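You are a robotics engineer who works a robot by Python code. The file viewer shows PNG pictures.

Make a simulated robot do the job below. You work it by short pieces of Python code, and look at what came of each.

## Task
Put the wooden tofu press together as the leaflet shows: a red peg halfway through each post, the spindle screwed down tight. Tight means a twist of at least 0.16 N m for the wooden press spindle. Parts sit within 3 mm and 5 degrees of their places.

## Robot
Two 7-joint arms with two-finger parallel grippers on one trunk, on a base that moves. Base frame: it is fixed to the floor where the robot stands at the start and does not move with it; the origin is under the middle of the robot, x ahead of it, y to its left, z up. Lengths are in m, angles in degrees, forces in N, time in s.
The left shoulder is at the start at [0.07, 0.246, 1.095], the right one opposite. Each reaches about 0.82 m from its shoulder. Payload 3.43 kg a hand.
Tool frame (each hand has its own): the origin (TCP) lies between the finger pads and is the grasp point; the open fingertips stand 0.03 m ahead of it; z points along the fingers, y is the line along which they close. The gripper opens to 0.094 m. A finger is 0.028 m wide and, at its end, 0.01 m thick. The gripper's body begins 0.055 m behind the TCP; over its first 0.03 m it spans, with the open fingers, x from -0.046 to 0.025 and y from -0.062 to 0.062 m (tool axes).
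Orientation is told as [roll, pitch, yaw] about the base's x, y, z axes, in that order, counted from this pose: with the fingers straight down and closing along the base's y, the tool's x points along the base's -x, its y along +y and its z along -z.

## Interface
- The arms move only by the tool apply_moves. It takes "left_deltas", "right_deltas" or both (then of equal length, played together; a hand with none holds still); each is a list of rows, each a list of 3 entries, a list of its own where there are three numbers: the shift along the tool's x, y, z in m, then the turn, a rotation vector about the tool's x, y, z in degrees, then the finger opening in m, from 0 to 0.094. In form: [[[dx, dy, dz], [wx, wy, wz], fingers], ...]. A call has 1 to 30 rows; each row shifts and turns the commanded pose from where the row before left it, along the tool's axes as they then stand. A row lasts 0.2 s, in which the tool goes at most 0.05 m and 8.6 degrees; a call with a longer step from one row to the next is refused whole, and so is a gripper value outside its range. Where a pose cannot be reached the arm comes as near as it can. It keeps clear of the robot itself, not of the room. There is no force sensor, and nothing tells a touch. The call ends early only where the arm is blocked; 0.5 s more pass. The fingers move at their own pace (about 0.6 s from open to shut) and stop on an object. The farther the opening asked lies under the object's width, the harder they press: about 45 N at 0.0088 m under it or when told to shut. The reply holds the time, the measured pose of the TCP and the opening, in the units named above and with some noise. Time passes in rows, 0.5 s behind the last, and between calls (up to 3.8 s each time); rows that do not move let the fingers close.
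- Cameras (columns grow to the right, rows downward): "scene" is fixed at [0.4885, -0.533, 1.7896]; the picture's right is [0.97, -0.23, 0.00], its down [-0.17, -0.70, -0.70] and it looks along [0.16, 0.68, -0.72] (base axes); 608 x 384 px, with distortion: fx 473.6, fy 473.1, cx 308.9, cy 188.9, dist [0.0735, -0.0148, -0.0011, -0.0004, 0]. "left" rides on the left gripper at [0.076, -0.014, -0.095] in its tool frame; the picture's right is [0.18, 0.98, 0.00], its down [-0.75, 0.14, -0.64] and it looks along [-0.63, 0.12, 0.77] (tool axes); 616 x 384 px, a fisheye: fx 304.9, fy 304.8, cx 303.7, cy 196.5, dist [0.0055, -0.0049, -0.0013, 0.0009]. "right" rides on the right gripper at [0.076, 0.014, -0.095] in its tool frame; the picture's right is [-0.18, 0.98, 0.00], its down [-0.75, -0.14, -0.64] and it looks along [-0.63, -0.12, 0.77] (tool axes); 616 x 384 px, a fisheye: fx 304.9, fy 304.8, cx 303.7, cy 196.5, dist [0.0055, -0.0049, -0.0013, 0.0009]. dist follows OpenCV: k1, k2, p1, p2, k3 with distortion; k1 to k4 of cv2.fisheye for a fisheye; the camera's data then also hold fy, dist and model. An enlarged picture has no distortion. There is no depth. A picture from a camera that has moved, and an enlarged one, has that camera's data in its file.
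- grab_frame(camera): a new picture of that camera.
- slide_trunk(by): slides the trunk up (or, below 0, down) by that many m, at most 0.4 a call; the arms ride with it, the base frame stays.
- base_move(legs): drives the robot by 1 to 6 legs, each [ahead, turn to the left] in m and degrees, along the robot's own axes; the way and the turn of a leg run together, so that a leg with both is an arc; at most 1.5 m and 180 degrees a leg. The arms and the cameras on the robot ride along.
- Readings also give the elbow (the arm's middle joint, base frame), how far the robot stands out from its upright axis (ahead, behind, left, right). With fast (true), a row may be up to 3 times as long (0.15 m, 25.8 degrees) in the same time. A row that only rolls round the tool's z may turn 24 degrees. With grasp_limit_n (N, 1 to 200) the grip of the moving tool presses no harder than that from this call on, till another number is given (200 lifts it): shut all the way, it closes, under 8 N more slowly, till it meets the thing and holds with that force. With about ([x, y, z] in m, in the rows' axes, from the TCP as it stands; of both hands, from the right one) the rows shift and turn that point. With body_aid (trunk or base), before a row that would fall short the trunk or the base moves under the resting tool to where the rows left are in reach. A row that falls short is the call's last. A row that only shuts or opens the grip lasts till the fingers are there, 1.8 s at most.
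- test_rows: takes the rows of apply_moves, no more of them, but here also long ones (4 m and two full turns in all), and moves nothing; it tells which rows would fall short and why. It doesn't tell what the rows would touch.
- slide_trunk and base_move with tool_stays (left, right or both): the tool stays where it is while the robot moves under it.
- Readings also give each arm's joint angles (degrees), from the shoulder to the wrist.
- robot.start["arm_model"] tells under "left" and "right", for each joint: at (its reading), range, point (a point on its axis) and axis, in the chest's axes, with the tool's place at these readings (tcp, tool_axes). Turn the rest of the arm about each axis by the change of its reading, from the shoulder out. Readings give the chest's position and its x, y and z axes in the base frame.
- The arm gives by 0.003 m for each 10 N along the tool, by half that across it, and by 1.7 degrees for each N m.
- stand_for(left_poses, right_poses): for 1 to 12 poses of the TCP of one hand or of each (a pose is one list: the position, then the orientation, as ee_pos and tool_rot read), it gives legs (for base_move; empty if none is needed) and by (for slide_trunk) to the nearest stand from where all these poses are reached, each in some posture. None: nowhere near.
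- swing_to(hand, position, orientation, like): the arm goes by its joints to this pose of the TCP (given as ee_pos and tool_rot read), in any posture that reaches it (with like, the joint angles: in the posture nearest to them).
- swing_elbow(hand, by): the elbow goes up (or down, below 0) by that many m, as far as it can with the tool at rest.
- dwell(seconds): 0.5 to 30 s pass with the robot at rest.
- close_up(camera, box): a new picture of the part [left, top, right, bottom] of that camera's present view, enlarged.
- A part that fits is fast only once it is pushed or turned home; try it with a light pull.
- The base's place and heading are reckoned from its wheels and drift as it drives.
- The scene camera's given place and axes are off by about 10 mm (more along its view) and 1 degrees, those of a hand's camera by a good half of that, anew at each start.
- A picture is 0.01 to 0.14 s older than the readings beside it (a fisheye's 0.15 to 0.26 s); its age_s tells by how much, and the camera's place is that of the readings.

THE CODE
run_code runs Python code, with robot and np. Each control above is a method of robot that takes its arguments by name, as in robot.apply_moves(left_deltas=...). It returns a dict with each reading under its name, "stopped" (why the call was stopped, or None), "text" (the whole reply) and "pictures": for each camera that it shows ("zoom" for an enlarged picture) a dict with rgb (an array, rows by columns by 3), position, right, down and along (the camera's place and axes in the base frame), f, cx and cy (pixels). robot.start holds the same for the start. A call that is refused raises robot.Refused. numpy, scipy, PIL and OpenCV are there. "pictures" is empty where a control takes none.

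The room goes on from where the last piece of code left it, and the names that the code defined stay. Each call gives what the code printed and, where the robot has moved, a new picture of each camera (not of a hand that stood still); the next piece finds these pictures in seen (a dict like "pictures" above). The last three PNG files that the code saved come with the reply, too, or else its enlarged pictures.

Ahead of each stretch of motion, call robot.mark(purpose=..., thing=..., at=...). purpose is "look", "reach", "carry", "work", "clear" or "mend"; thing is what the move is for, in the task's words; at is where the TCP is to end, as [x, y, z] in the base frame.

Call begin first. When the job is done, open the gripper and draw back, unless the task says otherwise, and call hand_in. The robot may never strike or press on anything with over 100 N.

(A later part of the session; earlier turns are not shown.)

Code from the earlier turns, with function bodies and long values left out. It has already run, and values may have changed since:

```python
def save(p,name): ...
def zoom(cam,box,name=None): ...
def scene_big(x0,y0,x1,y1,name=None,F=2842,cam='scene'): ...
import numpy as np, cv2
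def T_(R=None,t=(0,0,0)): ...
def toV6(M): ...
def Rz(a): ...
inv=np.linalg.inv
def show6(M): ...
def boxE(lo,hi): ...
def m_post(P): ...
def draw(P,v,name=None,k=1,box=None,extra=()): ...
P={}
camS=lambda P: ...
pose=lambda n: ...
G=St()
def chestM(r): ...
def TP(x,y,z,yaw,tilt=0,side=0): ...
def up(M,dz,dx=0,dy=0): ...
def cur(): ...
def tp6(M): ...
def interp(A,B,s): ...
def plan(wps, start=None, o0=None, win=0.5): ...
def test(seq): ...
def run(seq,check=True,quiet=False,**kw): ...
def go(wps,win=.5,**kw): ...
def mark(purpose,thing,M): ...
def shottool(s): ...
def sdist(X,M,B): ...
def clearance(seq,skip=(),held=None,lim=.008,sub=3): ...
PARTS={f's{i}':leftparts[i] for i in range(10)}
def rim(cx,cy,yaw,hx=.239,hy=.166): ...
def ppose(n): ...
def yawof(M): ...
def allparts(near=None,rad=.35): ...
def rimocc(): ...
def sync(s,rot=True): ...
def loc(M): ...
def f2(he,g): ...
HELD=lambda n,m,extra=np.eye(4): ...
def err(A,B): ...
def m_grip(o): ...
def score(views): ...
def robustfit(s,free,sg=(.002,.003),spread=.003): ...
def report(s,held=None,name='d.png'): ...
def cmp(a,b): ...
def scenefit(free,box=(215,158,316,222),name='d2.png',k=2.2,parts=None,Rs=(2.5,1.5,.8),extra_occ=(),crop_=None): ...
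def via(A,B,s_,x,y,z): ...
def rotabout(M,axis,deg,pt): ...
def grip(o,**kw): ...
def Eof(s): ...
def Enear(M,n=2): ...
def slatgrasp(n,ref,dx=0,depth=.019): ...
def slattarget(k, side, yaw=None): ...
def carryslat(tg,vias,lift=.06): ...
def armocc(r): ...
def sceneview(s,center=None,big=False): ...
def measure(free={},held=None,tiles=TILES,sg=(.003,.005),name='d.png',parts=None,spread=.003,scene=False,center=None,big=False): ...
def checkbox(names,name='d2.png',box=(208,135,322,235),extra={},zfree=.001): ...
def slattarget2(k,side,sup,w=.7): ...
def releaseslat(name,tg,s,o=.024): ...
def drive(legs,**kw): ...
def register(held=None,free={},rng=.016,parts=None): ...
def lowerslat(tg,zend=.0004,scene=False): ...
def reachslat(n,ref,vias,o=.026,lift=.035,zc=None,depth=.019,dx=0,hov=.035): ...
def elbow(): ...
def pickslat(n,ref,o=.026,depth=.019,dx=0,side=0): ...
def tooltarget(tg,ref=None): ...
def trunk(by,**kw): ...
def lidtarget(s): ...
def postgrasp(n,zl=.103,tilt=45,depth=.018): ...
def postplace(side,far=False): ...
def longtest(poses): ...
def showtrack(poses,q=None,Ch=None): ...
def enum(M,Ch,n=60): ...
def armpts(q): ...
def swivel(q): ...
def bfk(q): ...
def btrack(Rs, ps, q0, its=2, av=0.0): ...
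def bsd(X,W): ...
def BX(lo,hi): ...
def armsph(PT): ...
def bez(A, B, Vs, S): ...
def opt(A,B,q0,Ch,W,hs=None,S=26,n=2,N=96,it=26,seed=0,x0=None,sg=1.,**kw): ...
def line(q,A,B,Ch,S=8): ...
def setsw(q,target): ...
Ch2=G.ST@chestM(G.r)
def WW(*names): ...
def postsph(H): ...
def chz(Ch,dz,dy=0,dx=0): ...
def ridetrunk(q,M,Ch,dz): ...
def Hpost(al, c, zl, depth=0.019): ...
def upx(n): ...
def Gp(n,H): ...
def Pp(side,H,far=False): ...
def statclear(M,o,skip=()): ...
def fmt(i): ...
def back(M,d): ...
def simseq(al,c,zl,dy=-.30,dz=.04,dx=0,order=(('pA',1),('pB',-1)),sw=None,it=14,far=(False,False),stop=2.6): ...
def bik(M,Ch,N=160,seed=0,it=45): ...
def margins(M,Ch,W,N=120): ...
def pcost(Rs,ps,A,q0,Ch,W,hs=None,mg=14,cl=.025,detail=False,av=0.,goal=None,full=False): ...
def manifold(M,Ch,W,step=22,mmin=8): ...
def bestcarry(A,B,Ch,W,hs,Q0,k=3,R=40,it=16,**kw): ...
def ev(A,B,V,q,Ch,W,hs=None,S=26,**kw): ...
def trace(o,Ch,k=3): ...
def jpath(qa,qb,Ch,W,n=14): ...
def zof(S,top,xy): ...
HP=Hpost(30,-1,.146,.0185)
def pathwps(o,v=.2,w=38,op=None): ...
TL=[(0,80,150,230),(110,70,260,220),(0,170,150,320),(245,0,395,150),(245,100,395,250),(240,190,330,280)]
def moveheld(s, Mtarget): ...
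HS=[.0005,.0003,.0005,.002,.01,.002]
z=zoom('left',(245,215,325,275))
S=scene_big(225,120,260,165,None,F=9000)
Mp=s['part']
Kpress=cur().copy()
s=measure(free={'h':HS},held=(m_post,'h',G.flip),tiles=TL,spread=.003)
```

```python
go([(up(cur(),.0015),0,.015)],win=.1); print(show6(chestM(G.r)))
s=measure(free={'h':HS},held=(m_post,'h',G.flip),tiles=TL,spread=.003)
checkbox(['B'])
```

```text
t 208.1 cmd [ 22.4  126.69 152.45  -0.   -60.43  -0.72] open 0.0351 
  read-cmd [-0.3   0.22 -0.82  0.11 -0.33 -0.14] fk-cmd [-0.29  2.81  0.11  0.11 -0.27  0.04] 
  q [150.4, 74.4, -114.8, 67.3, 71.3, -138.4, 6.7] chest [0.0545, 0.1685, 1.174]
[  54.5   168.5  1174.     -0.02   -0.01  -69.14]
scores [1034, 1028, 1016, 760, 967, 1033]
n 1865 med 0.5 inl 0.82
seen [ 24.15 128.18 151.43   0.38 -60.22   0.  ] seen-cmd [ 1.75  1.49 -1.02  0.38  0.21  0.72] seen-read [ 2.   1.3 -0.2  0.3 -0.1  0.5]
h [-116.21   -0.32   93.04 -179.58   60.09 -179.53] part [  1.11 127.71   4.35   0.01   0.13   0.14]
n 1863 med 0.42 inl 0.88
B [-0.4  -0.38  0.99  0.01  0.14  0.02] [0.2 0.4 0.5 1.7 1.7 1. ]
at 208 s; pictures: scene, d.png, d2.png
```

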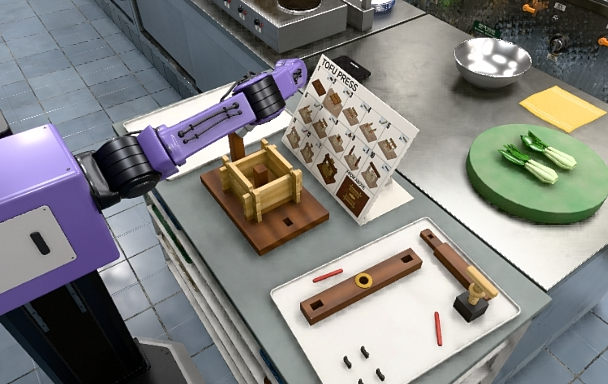

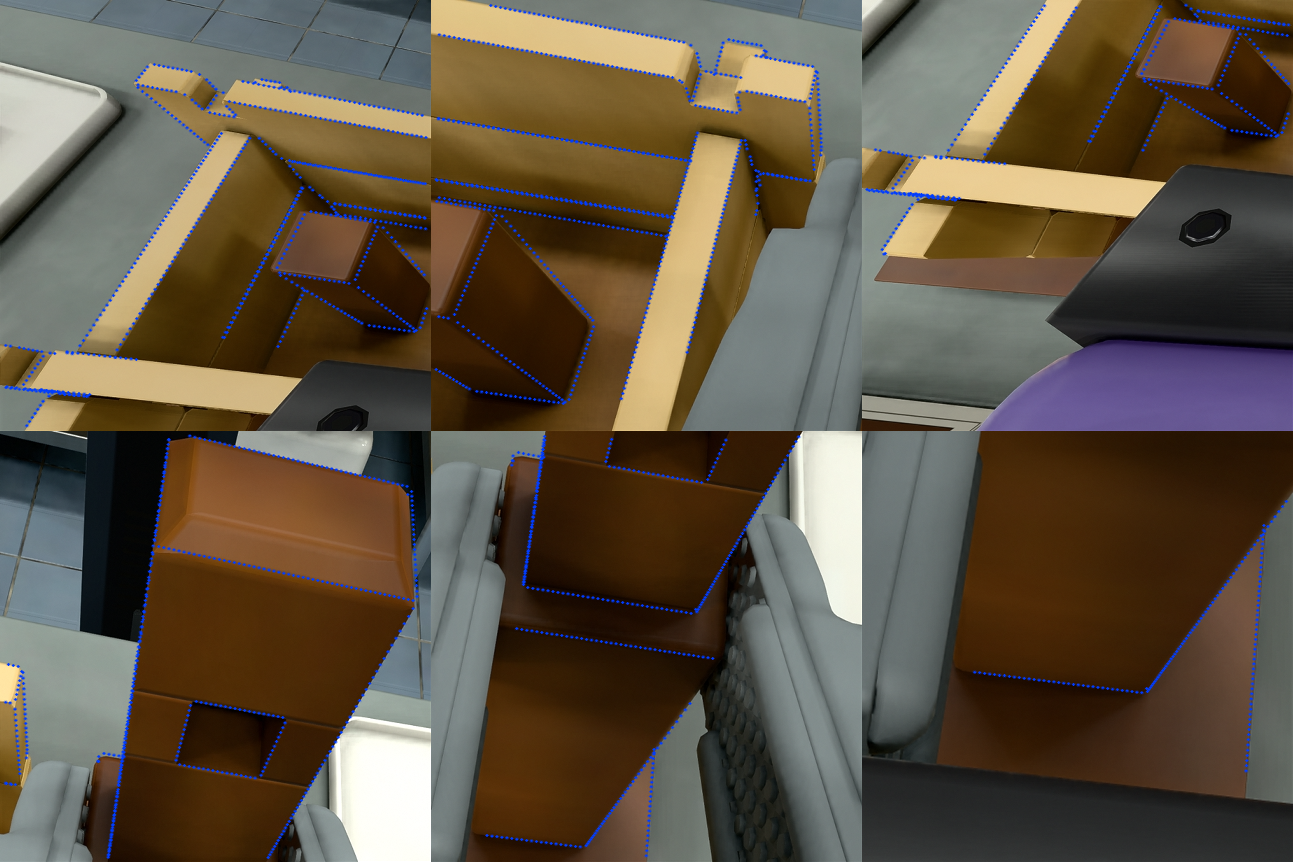

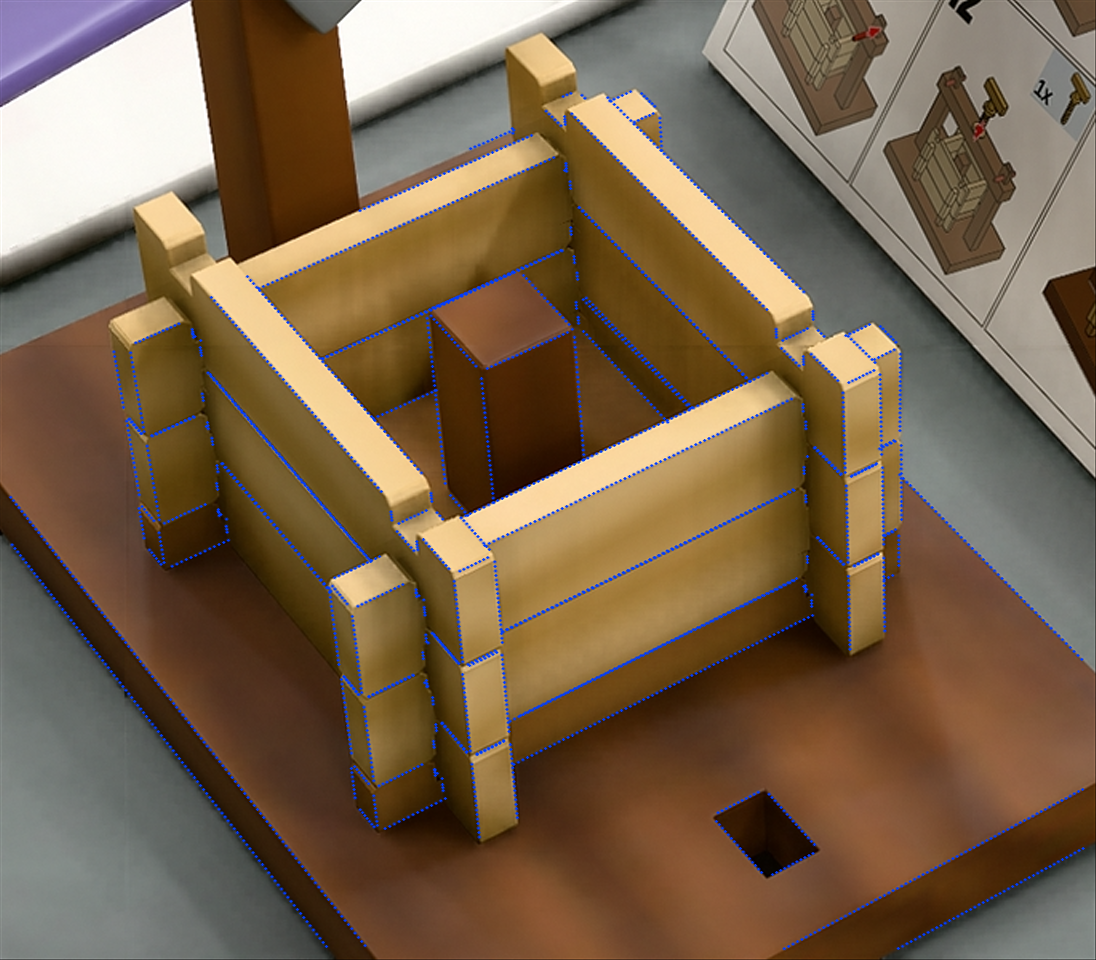

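```python
sp=G.shots[-3]; Mt=shottool(sp); print(tp6(Mt))
def m_fing(P,o=.0351):
    E=[];B=[]
    for sg in (1,-1):
        b=((-.014,min(sg*o/2,sg*(o/2+.0115)),.002),(.014,max(sg*o/2,sg*(o/2+.0115)),.030)); E+=boxE(*b); B.append(b)
    return np.array(E),np.array(B)
ims=[draw(P,dict(p=S,cam=camS,parts=[(m_post,lambda P:Mq),(m_fing,lambda P:Mt)]),None,2,box=(1330,480,1680,760)) for Mq in (T_(None,(0,.128,0)),T_(None,(0,.128,.0027)))]
save(np.hstack(ims),'b.png')
L=scene_big(330,150,385,205,'a.png',F=9000)
```

```text
[ 23.84 127.73 149.78   0.44 -60.32   0.23]
at 208 s; pictures: b.png, a.png
```

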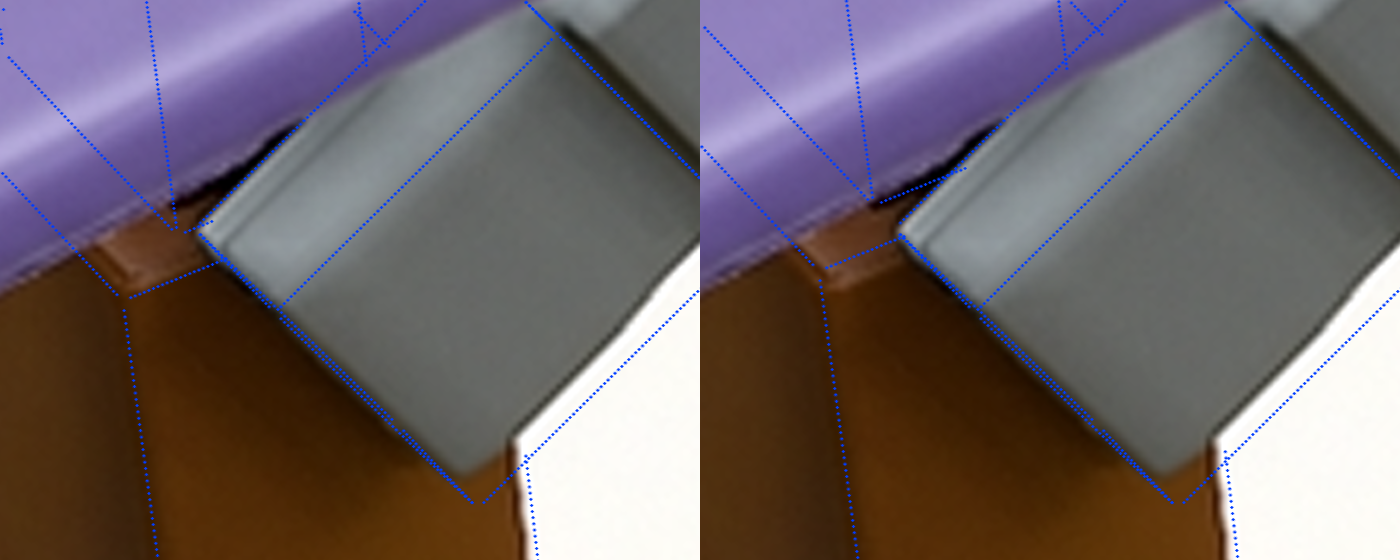

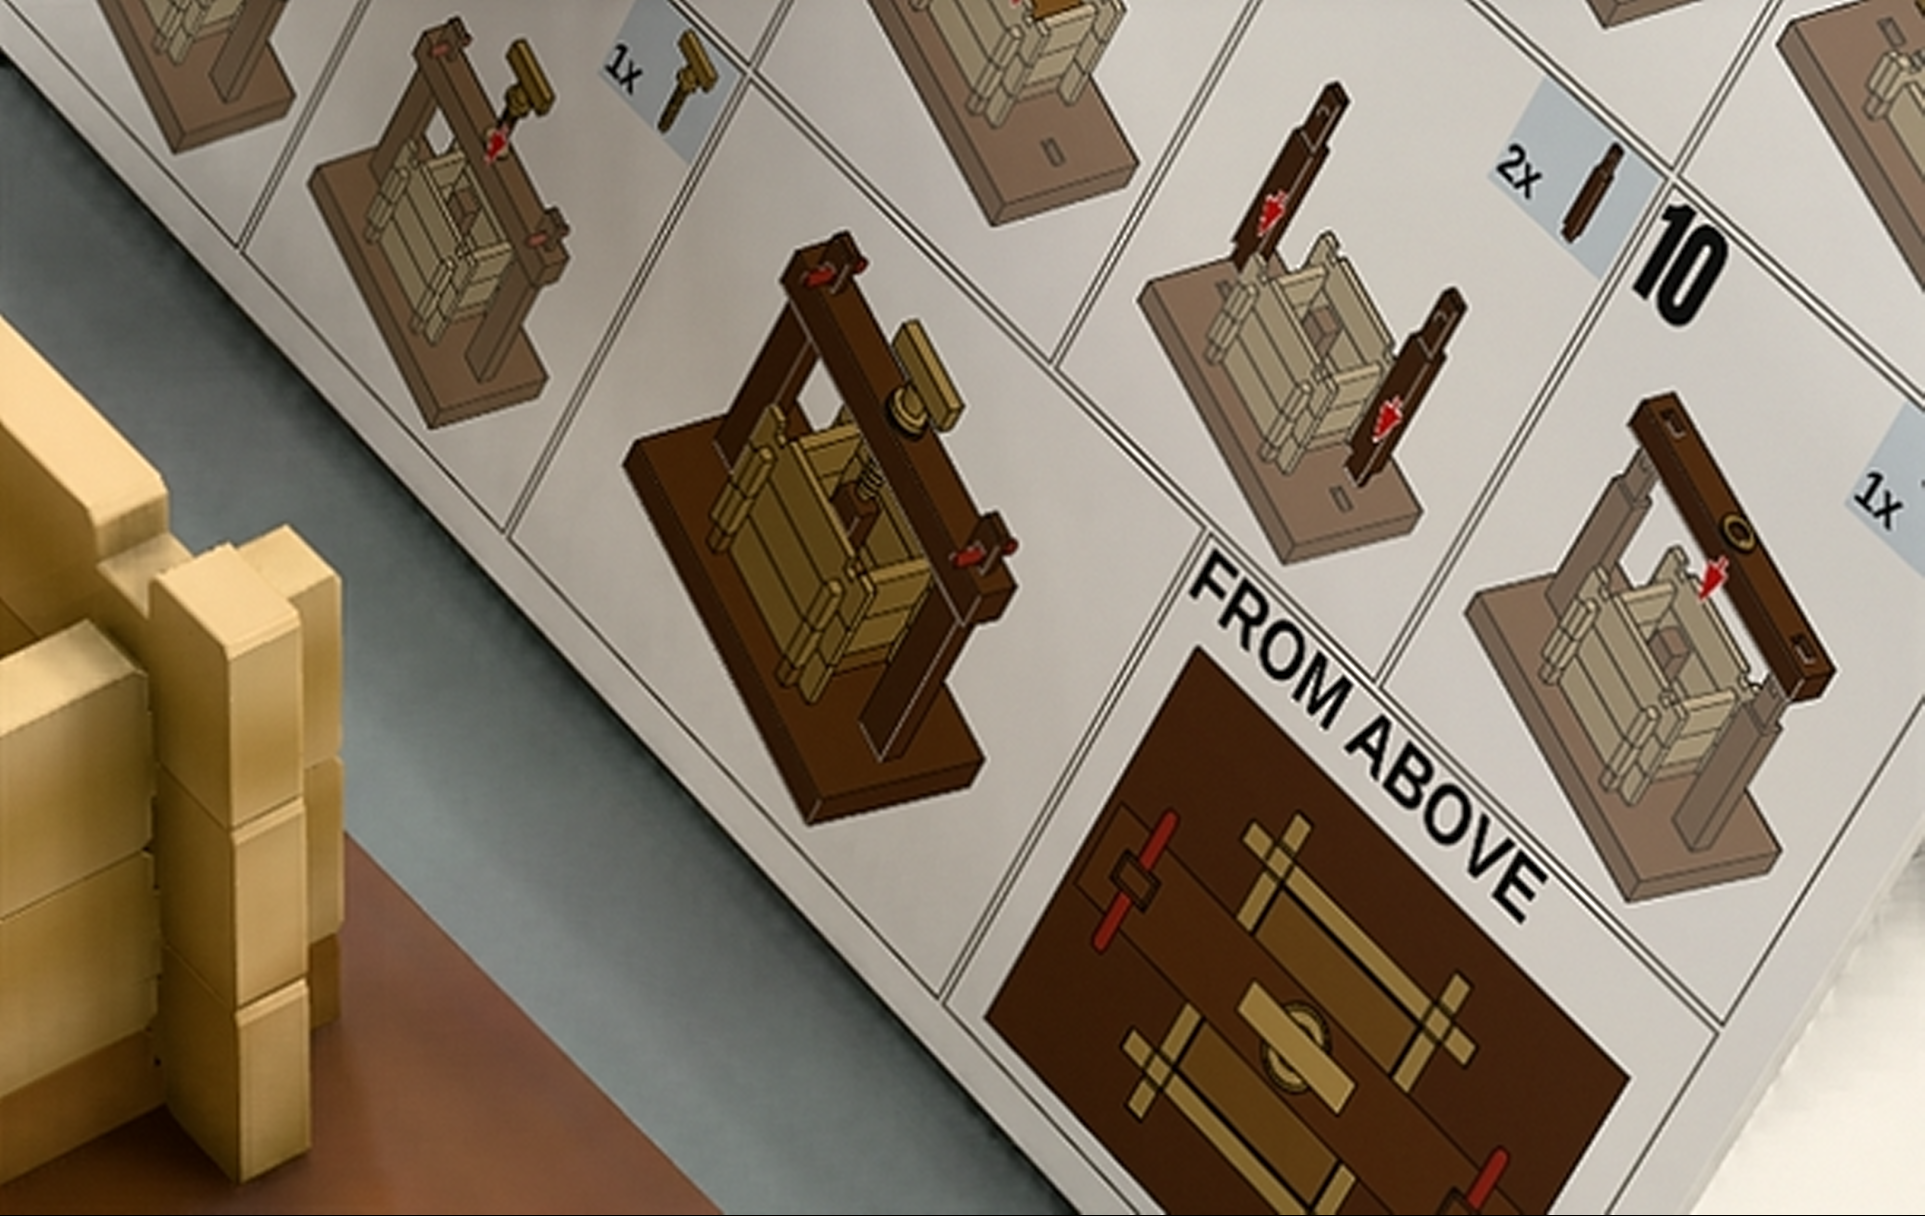

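```python
tg=up(Kpress,-.003,.0003,0)
mark('work','post',tg)
try: go([(tg,0,.012)],win=.2)
except RuntimeError as e: print(e)
print(show6(chestM(G.r)))
s=measure(free={'h':HS},held=(m_post,'h',G.flip),tiles=TL,spread=.004)
z2=zoom('left',(245,215,325,275)); g_=lambda z:np.clip((z['rgb']/255.)**.6*255,0,255).astype(np.uint8); save(np.hstack([g_(z),g_(z2)]),'a.png')
```

```text
t 209.6 cmd [ 21.9  126.99 140.75  -0.   -60.43  -0.72] open 0.0351 
  read-cmd [ 0.01 -0.32 10.98  0.21 -0.23 -0.01] fk-cmd [ 0.25 -0.32  9.02  0.2  -0.29 -0.09] 
  q [150.7, 75.3, -114.8, 66.0, 71.9, -139.0, 7.6] chest [0.0525, 0.1646, 1.1737]
[  52.5   164.6  1173.7     0.13    0.04  -69.16]
scores [636, 698, 611, 598, 591, 544]
n 1487 med 0.43 inl 0.83
seen [ 24.02 128.58 150.21  -0.26 -59.94  -0.77] seen-cmd [ 2.12  1.59  9.46 -0.26  0.49 -0.05] seen-read [ 2.1  1.9 -1.5 -0.6  0.3 -0.5]
h [-116.21   -0.32   93.04 -179.58   60.09 -179.53] part [  1.72 127.1    3.04  -0.37  -0.15   0.18]
at 210 s; pictures: scene, d.png, a.png
```

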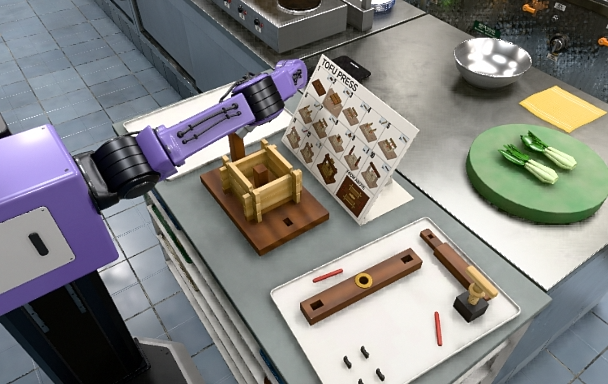

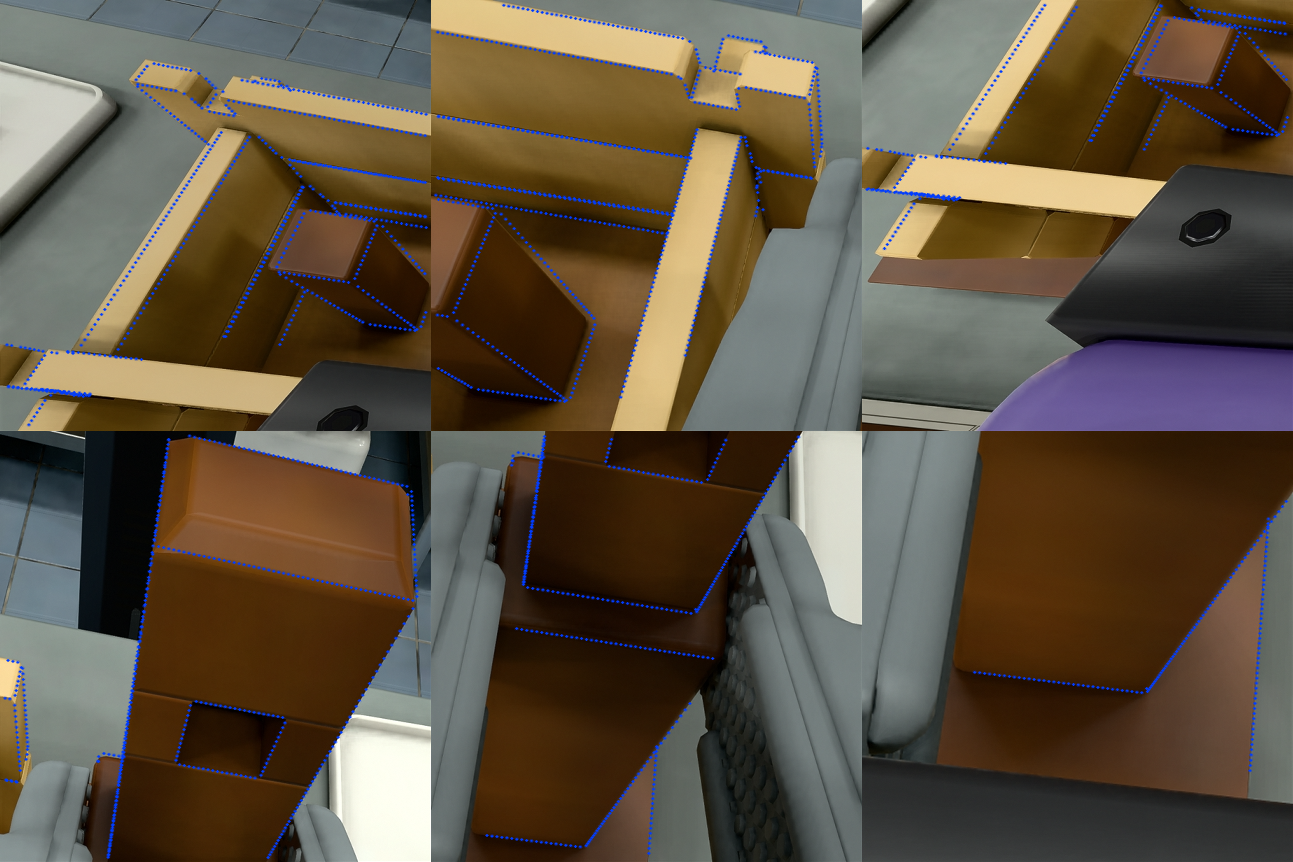

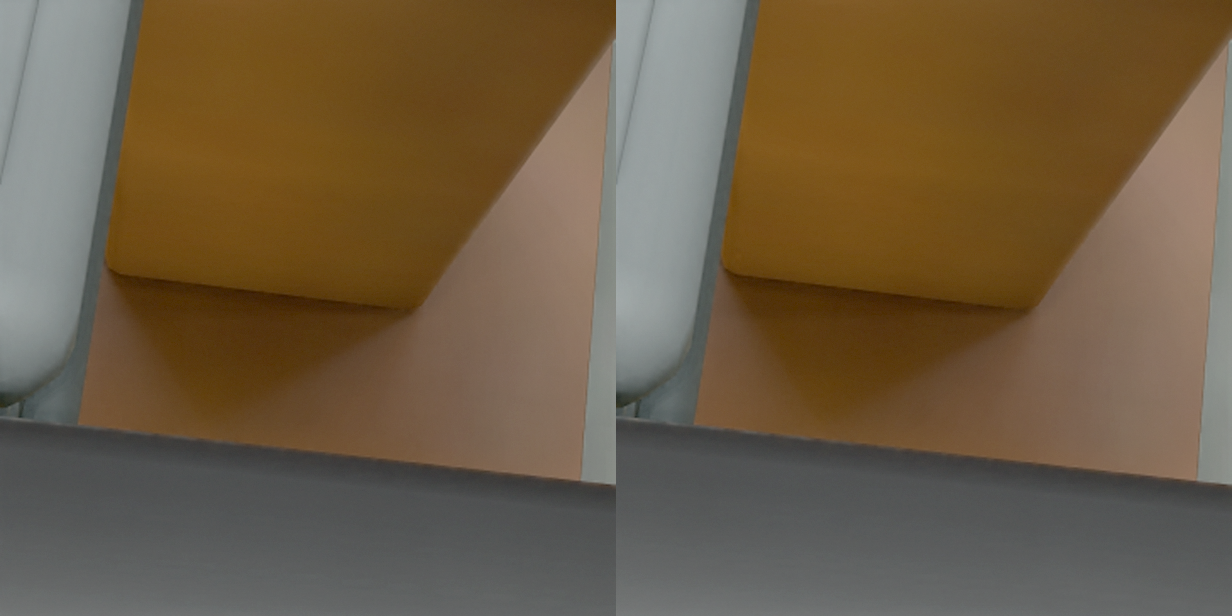

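```python
P['post'][2]=.1440
P['pL']=toV6(T_(None,(0,.128,0))); PARTS['pL']=(m_post,pose('pL'))
gB=Gp('pB',HP); BR=Pp(-1,HP,True); print(tp6(gB),statclear(gB,.05,['pB']))
T6=dict(GB=gB,Rf=BR,beam=TP(.043,-.385,.017,-5.3),beamP=TP(0,0,.19,-90),beamP2=TP(0,0,.19,90),peg0=TP(-.03,-.308,.006,-11),peg1=TP(.095,-.58,.006,49),pegL=TP(-.04,.128,.208,0),pegR=TP(-.04,-.128,.208,0),sp=TP(.205,-.568,.10,-96),scr=TP(0,0,.25,-45))
for dz in (-.05,0,.05):
    for dy in (-.18,-.22,-.26,-.3):
        Ch=up(Ch2,dz,0,dy); s_=''
        for n,M in T6.items():
            q,m=margins(M,Ch,WW('L') if n in('GB','Rf','beam') else WW('L','R','beam'),60); s_+=' %s %3.0f'%(n,m[q[:,5]<0].max(initial=-9))
        print('  dz %.2f dy %.2f'%(dz,dy),s_)
for q4 in (2,10,15,20,25,30,35,40,50):
    s_,e,w,F,J=armpts([100,60,-60,q4,90,-90,0]); print(q4,round(np.linalg.norm(w-s_)*1000,1),end='; ')
```

```text
[ 271.14 -409.8    15.78  -95.48   30.      0.  ] {'table': np.float64(7.6), 'rimR': np.float64(11.4)}
  dz -0.05 dy -0.18  GB  -9 Rf  24 beam  36 beamP  29 beamP2  31 peg0  16 peg1  49 pegL  41 pegR  23 sp  23 scr  25
  dz -0.05 dy -0.22  GB  -9 Rf  24 beam  33 beamP  31 beamP2  30 peg0  16 peg1  48 pegL  37 pegR  27 sp  36 scr  31
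  dz -0.05 dy -0.26  GB  -9 Rf  23 beam  31 beamP  33 beamP2  39 peg0  16 peg1  47 pegL  33 pegR  29 sp  45 scr  36
  dz -0.05 dy -0.30  GB  -9 Rf  21 beam  31 beamP  34 beamP2  41 peg0  17 peg1  46 pegL  21 pegR  27 sp  51 scr  36
  dz 0.00 dy -0.18  GB  -9 Rf  30 beam  38 beamP  26 beamP2  37 peg0  20 peg1  53 pegL  44 pegR  19 sp  23 scr  30
  dz 0.00 dy -0.22  GB  -9 Rf  31 beam  36 beamP  25 beamP2  31 peg0  19 peg1  52 pegL  41 pegR  23 sp  36 scr  31
  dz 0.00 dy -0.26  GB  -9 Rf  30 beam  34 beamP  27 beamP2  39 peg0  19 peg1  51 pegL  35 pegR  28 sp  44 scr  38
  dz 0.00 dy -0.30  GB  -9 Rf  27 beam  33 beamP  31 beamP2  45 peg0  21 peg1  52 pegL  24 pegR  34 sp  51 scr  42
  dz 0.05 dy -0.18  GB  -9 Rf  36 beam  42 beamP  28 beamP2  40 peg0  25 peg1  53 pegL  47 pegR  18 sp  19 scr  35
  dz 0.05 dy -0.22  GB  -9 Rf  36 beam  40 beamP  27 beamP2  38 peg0  24 peg1  57 pegL  43 pegR  22 sp  33 scr  31
  dz 0.05 dy -0.26  GB  -9 Rf  35 beam  38 beamP  30 beamP2  41 peg0  24 peg1  57 pegL  36 pegR  26 sp  42 scr  39
  dz 0.05 dy -0.30  GB  -9 Rf  31 beam  38 beamP  29 beamP2  49 peg0  25 peg1  57 pegL  27 pegR  32 sp  49 scr  44
2 624.9; 10 626.8; 15 626.4; 20 624.9; 25 622.1; 30 618.2; 35 613.1; 40 606.9; 50 591.0;
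at 210 s; pictures: none, as the robot has not moved
```

```python
HB=Hpost(30,-1,.125,.0165); hsB=postsph(HB); gB=Gp('pB',HB); BR=Pp(-1,HB,True); print(tp6(gB),statclear(gB,.05,['pB']),statclear(BR,.05))
qn=np.array(G.r['left_joint angles']); ChN=G.ST@chestM(G.r); ChN=T_(Rz(show6(ChN)[5]),ChN[:3,3])
N0=up(Kpress,.0058); A=back(N0,.045); qa=line(qn,cur(),A,ChN)
PD=TP(.135,-.12,.20,-70,5)
o3=opt(A,PD,qa,ChN,WW('L','Bm'),it=12,N=60,sg=.3,av=.08,mg=10,cl=.03); print(fmt(o3['info'])); trace(o3,ChN)
Ch3=up(ChN,0,0,-.26); hovB=up(gB,.045)
o4=opt(up(PD,0,0,-.26),hovB,o3['Q'][-1],Ch3,WW('L','Bm','pB'),it=12,N=60,sg=.3,av=.08,mg=10,cl=.03); print(fmt(o4['info'])); trace(o4,Ch3,6)
V0=np.zeros((2,6)); V0[0,2]=.06
o5=opt(hovB,up(BR,.045),o4['Q'][-1],Ch3,WW('L','Bm'),hsB,it=16,N=60,sg=.5,av=.08,mg=10,cl=.035,x0=V0); print(fmt(o5['info'])); trace(o5,Ch3)
print(line(o4['Q'][-1],hovB,gB,Ch3).round(),line(o5['Q'][-1],up(BR,.045),BR,Ch3).round())
```

```text
[ 269.14 -430.7    17.78  -95.48   30.      0.  ] {'table': np.float64(9.6), 'rimR': np.float64(11.6)} {}
c=1.18 len=0.26 rot=99.0 dq=170.0 m=[19, 53, 25, 40, 67, 7, 93] E=0.0 arm=65.0 hand=35.0 self=8.0 q=[121, 30, -96, 97, 97, -94, -79] j6=94.0
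      [68, 111, 179, -26, -45, -20] [146, 73, -118, 61, 88, -144, -7] sw 60 elb [-38.5 -96.2 379.8]
      [76, 90, 186, -37, -30, -26] [143, 67, -117, 69, 89, -134, -28] sw 60 elb [ -46.4 -118.   402.9]
      [86, 64, 190, -43, -19, -26] [141, 61, -114, 74, 90, -128, -41] sw 59 elb [ -55.9 -137.9  420.8]
      [97, 33, 193, -47, -13, -23] [138, 56, -110, 79, 90, -122, -48] sw 58 elb [ -67.2 -161.5  433.2]
      [108, -2, 194, -50, -10, -20] [133, 50, -105, 82, 89, -116, -51] sw 58 elb [ -81.  -188.7  440. ]
      [118, -37, 195, -54, -8, -15] [128, 45, -101, 85, 89, -111, -55] sw 59 elb [ -97.3 -216.6  442.9]
      [126, -70, 196, -59, -4, -10] [125, 39, -98, 89, 91, -105, -62] sw 61 elb [-116.5 -242.4  444.8]
      [132, -101, 198, -65, 1, -4] [122, 33, -97, 94, 94, -98, -71] sw 62 elb [-138.  -264.4  447.7]
c=0.59 len=0.2 rot=36.0 dq=83.0 m=[46, 54, 51, 24, 64, 69, 84] E=0.0 arm=45.0 hand=38.0 self=121.0 q=[121, 75, -66, 38, 97, -94, -88] j6=94.0
      [172, -393, 168, -76, 10, -2] [123, 39, -92, 86, 99, -94, -81] sw 58 elb [-117.7 -508.6  438.2]
      [206, -406, 134, -81, 15, -4] [124, 49, -87, 73, 100, -95, -83] sw 53 elb [ -84.1 -474.4  416.7]
      [236, -417, 100, -87, 21, -5] [124, 60, -81, 59, 100, -95, -85] sw 48 elb [ -57.  -436.2  386.7]
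      [261, -427, 71, -93, 28, -2] [122, 71, -72, 44, 99, -94, -87] sw 41 elb [ -39.8 -396.3  351.5]
c=1.27 len=0.42 rot=124.0 dq=134.0 m=[41, 70, 42, 28, 65, 16, 87] E=0.0 arm=49.0 hand=32.0 self=14.0 q=[129, 77, -105, 64, 86, -148, 7] j6=94.0
      [255, -404, 87, -82, 20, -7] [122, 67, -78, 48, 99, -96, -76] sw 47 elb [ -44.1 -409.1  363.2]
      [238, -375, 110, -72, 11, -11] [123, 64, -85, 52, 97, -102, -64] sw 52 elb [ -50.1 -421.5  377.5]
      [215, -342, 132, -64, 2, -15] [126, 62, -91, 56, 96, -109, -53] sw 55 elb [ -53.2 -424.4  387.9]
      [185, -306, 151, -58, -6, -18] [128, 61, -96, 59, 94, -117, -45] sw 57 elb [ -54.7 -422.8  395.6]
      [152, -267, 166, -53, -16, -21] [129, 61, -100, 62, 92, -124, -39] sw 59 elb [ -54.5 -419.7  398.5]
      [117, -228, 174, -47, -27, -23] [128, 63, -102, 65, 89, -130, -32] sw 62 elb [ -51.9 -414.6  394.4]
      [82, -190, 176, -37, -39, -21] [127, 66, -102, 67, 85, -134, -22] sw 64 elb [ -46.3 -403.2  383.3]
      [49, -152, 173, -19, -53, -13] [127, 72, -103, 66, 84, -141, -7] sw 65 elb [ -38.9 -380.7  367. ]
[110.  84. -39.  30.  77. -86. -88.] [ 129.   80.  -99.   62.   80. -141.    7.]
at 210 s; pictures: none, as the robot has not moved
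```

```python
N0=up(Kpress,.0055,.0006,-.0002)
A=TP(.064,.127,.160,0,-55); qa=line(qn,cur(),A,ChN); print(qa.round())
o3=opt(A,PD,qa,ChN,WW('L','Bm'),it=12,N=60,sg=.25,av=.08,mg=10,cl=.03,x0=o3['V']*.6); print(fmt(o3['info']))
seq=plan([(A,.05,.09,30)]+pathwps(o3,.2,38,.05),start=N0,o0=.05,win=.5)
full=[(interp(cur(),N0,.5),0),(N0,0),(N0,.05),(N0,.05)]+seq
G.hw=0
K0=G.K.copy(); G.K=inv(G.ST)@N0; clearance(seq,lim=.03); G.K=K0
print(test(full))
```

```text
[ 154.   79. -123.   54.   87. -149.   16.]
c=1.01 len=0.26 rot=93.0 dq=142.0 m=[18, 52, 27, 43, 80, 20, 93] E=0.0 arm=70.0 hand=33.0 self=13.0 q=[132, 29, -94, 97, 84, -85, -79] j6=85.0
rows 19 clear {('grip', 'pL'): (6.3, 0), ('grip', 'E0'): (27.6, 3)}
every row is in reach
at 210 s; pictures: scene
```

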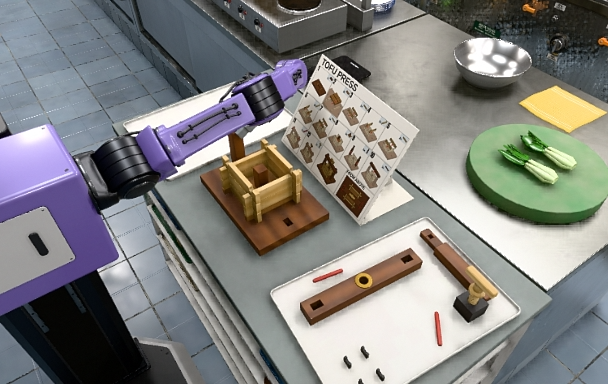

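```python
mark('clear','post',PD)
run([(interp(cur(),N0,.6),0),(N0,0),(N0,0)],quiet=True)
grip(.05); G.hw=0
run(seq); print(elbow())
checkbox(['pL','B'],box=(200,95,322,235))
```

```text
grip 0.0505 None t 210.9
t 215.2 cmd [ 135. -120.  200.  -70.    5.    0.] open 0.0505 
  read-cmd [ 0.04  2.09  2.42 -0.06 -0.13  0.16] fk-cmd [-0.96  1.66  0.74 -0.05 -0.03  0.15] 
  q [131.0, 28.2, -94.7, 98.1, 85.4, -85.6, -79.1] chest [0.0541, 0.167, 1.1735]
[-157.9 -255.1  486.7]
n 1622 med 0.42 inl 0.88
pL [  0. 128.   0.   0.   0.   0.] [ 2.  2.  1.  5.  5. 10.]
B [-0.55 -0.57  1.42  0.12  0.16  0.06] [0.2 0.4 0.5 2.1 1.6 1. ]
at 215 s; pictures: scene, left, d2.png
```

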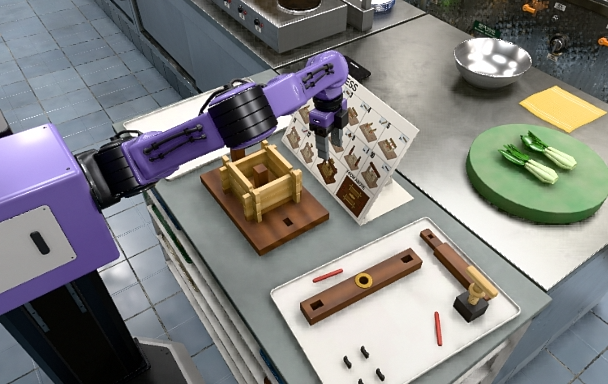

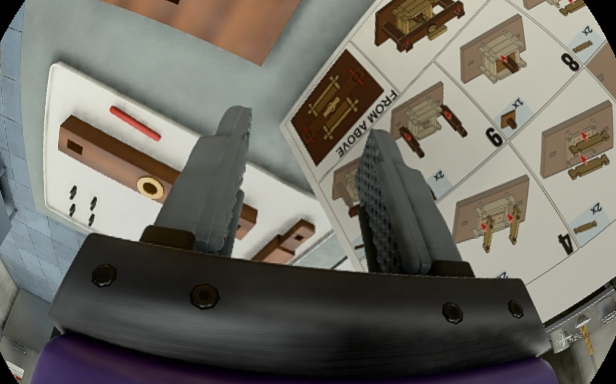

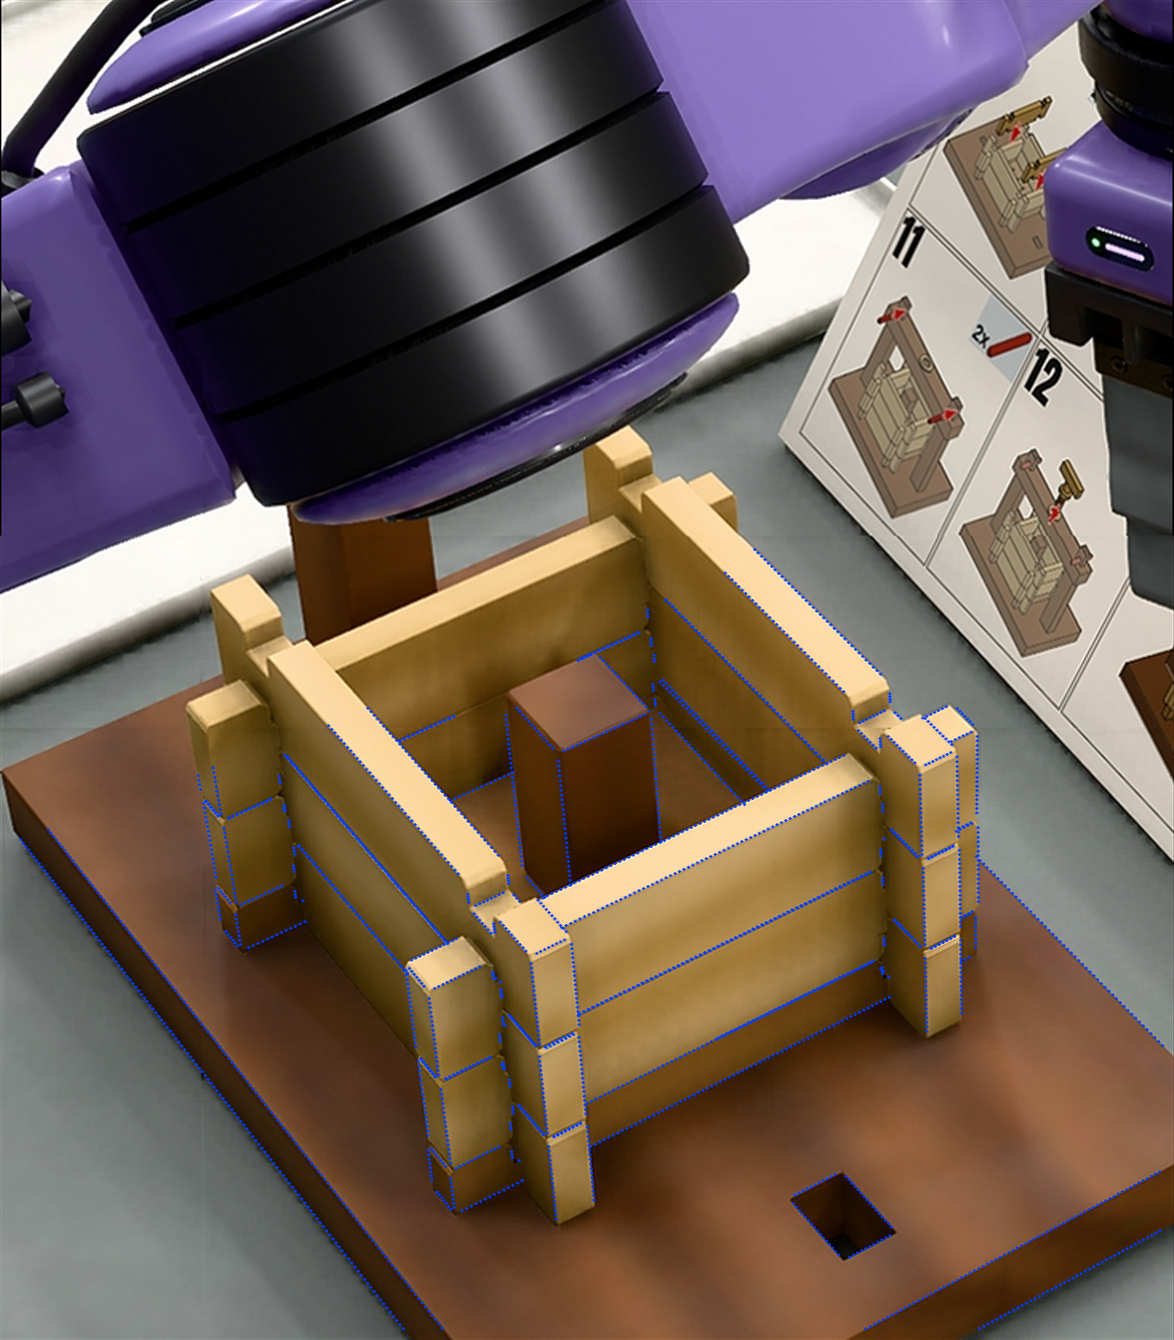

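```python
print(show6(ppose('B')), show6(camS(P)))
SSp=scene_big(448,260,502,326,'a.png',F=8000)
SP0=scene_big(308,262,385,296,'b.png',F=8000)
SP1=scene_big(425,305,455,350,'c.png',F=8000)
SPB=scene_big(410,222,510,310,None,F=5000); SBm=scene_big(295,240,430,330,None,F=4000)
```

```text
[-0.55 -0.57  1.42  0.12  0.16  0.06] [-432.38 -822.06  948.23 -135.29   -0.42  -35.34]
at 215 s; pictures: a.png, b.png, c.png
```

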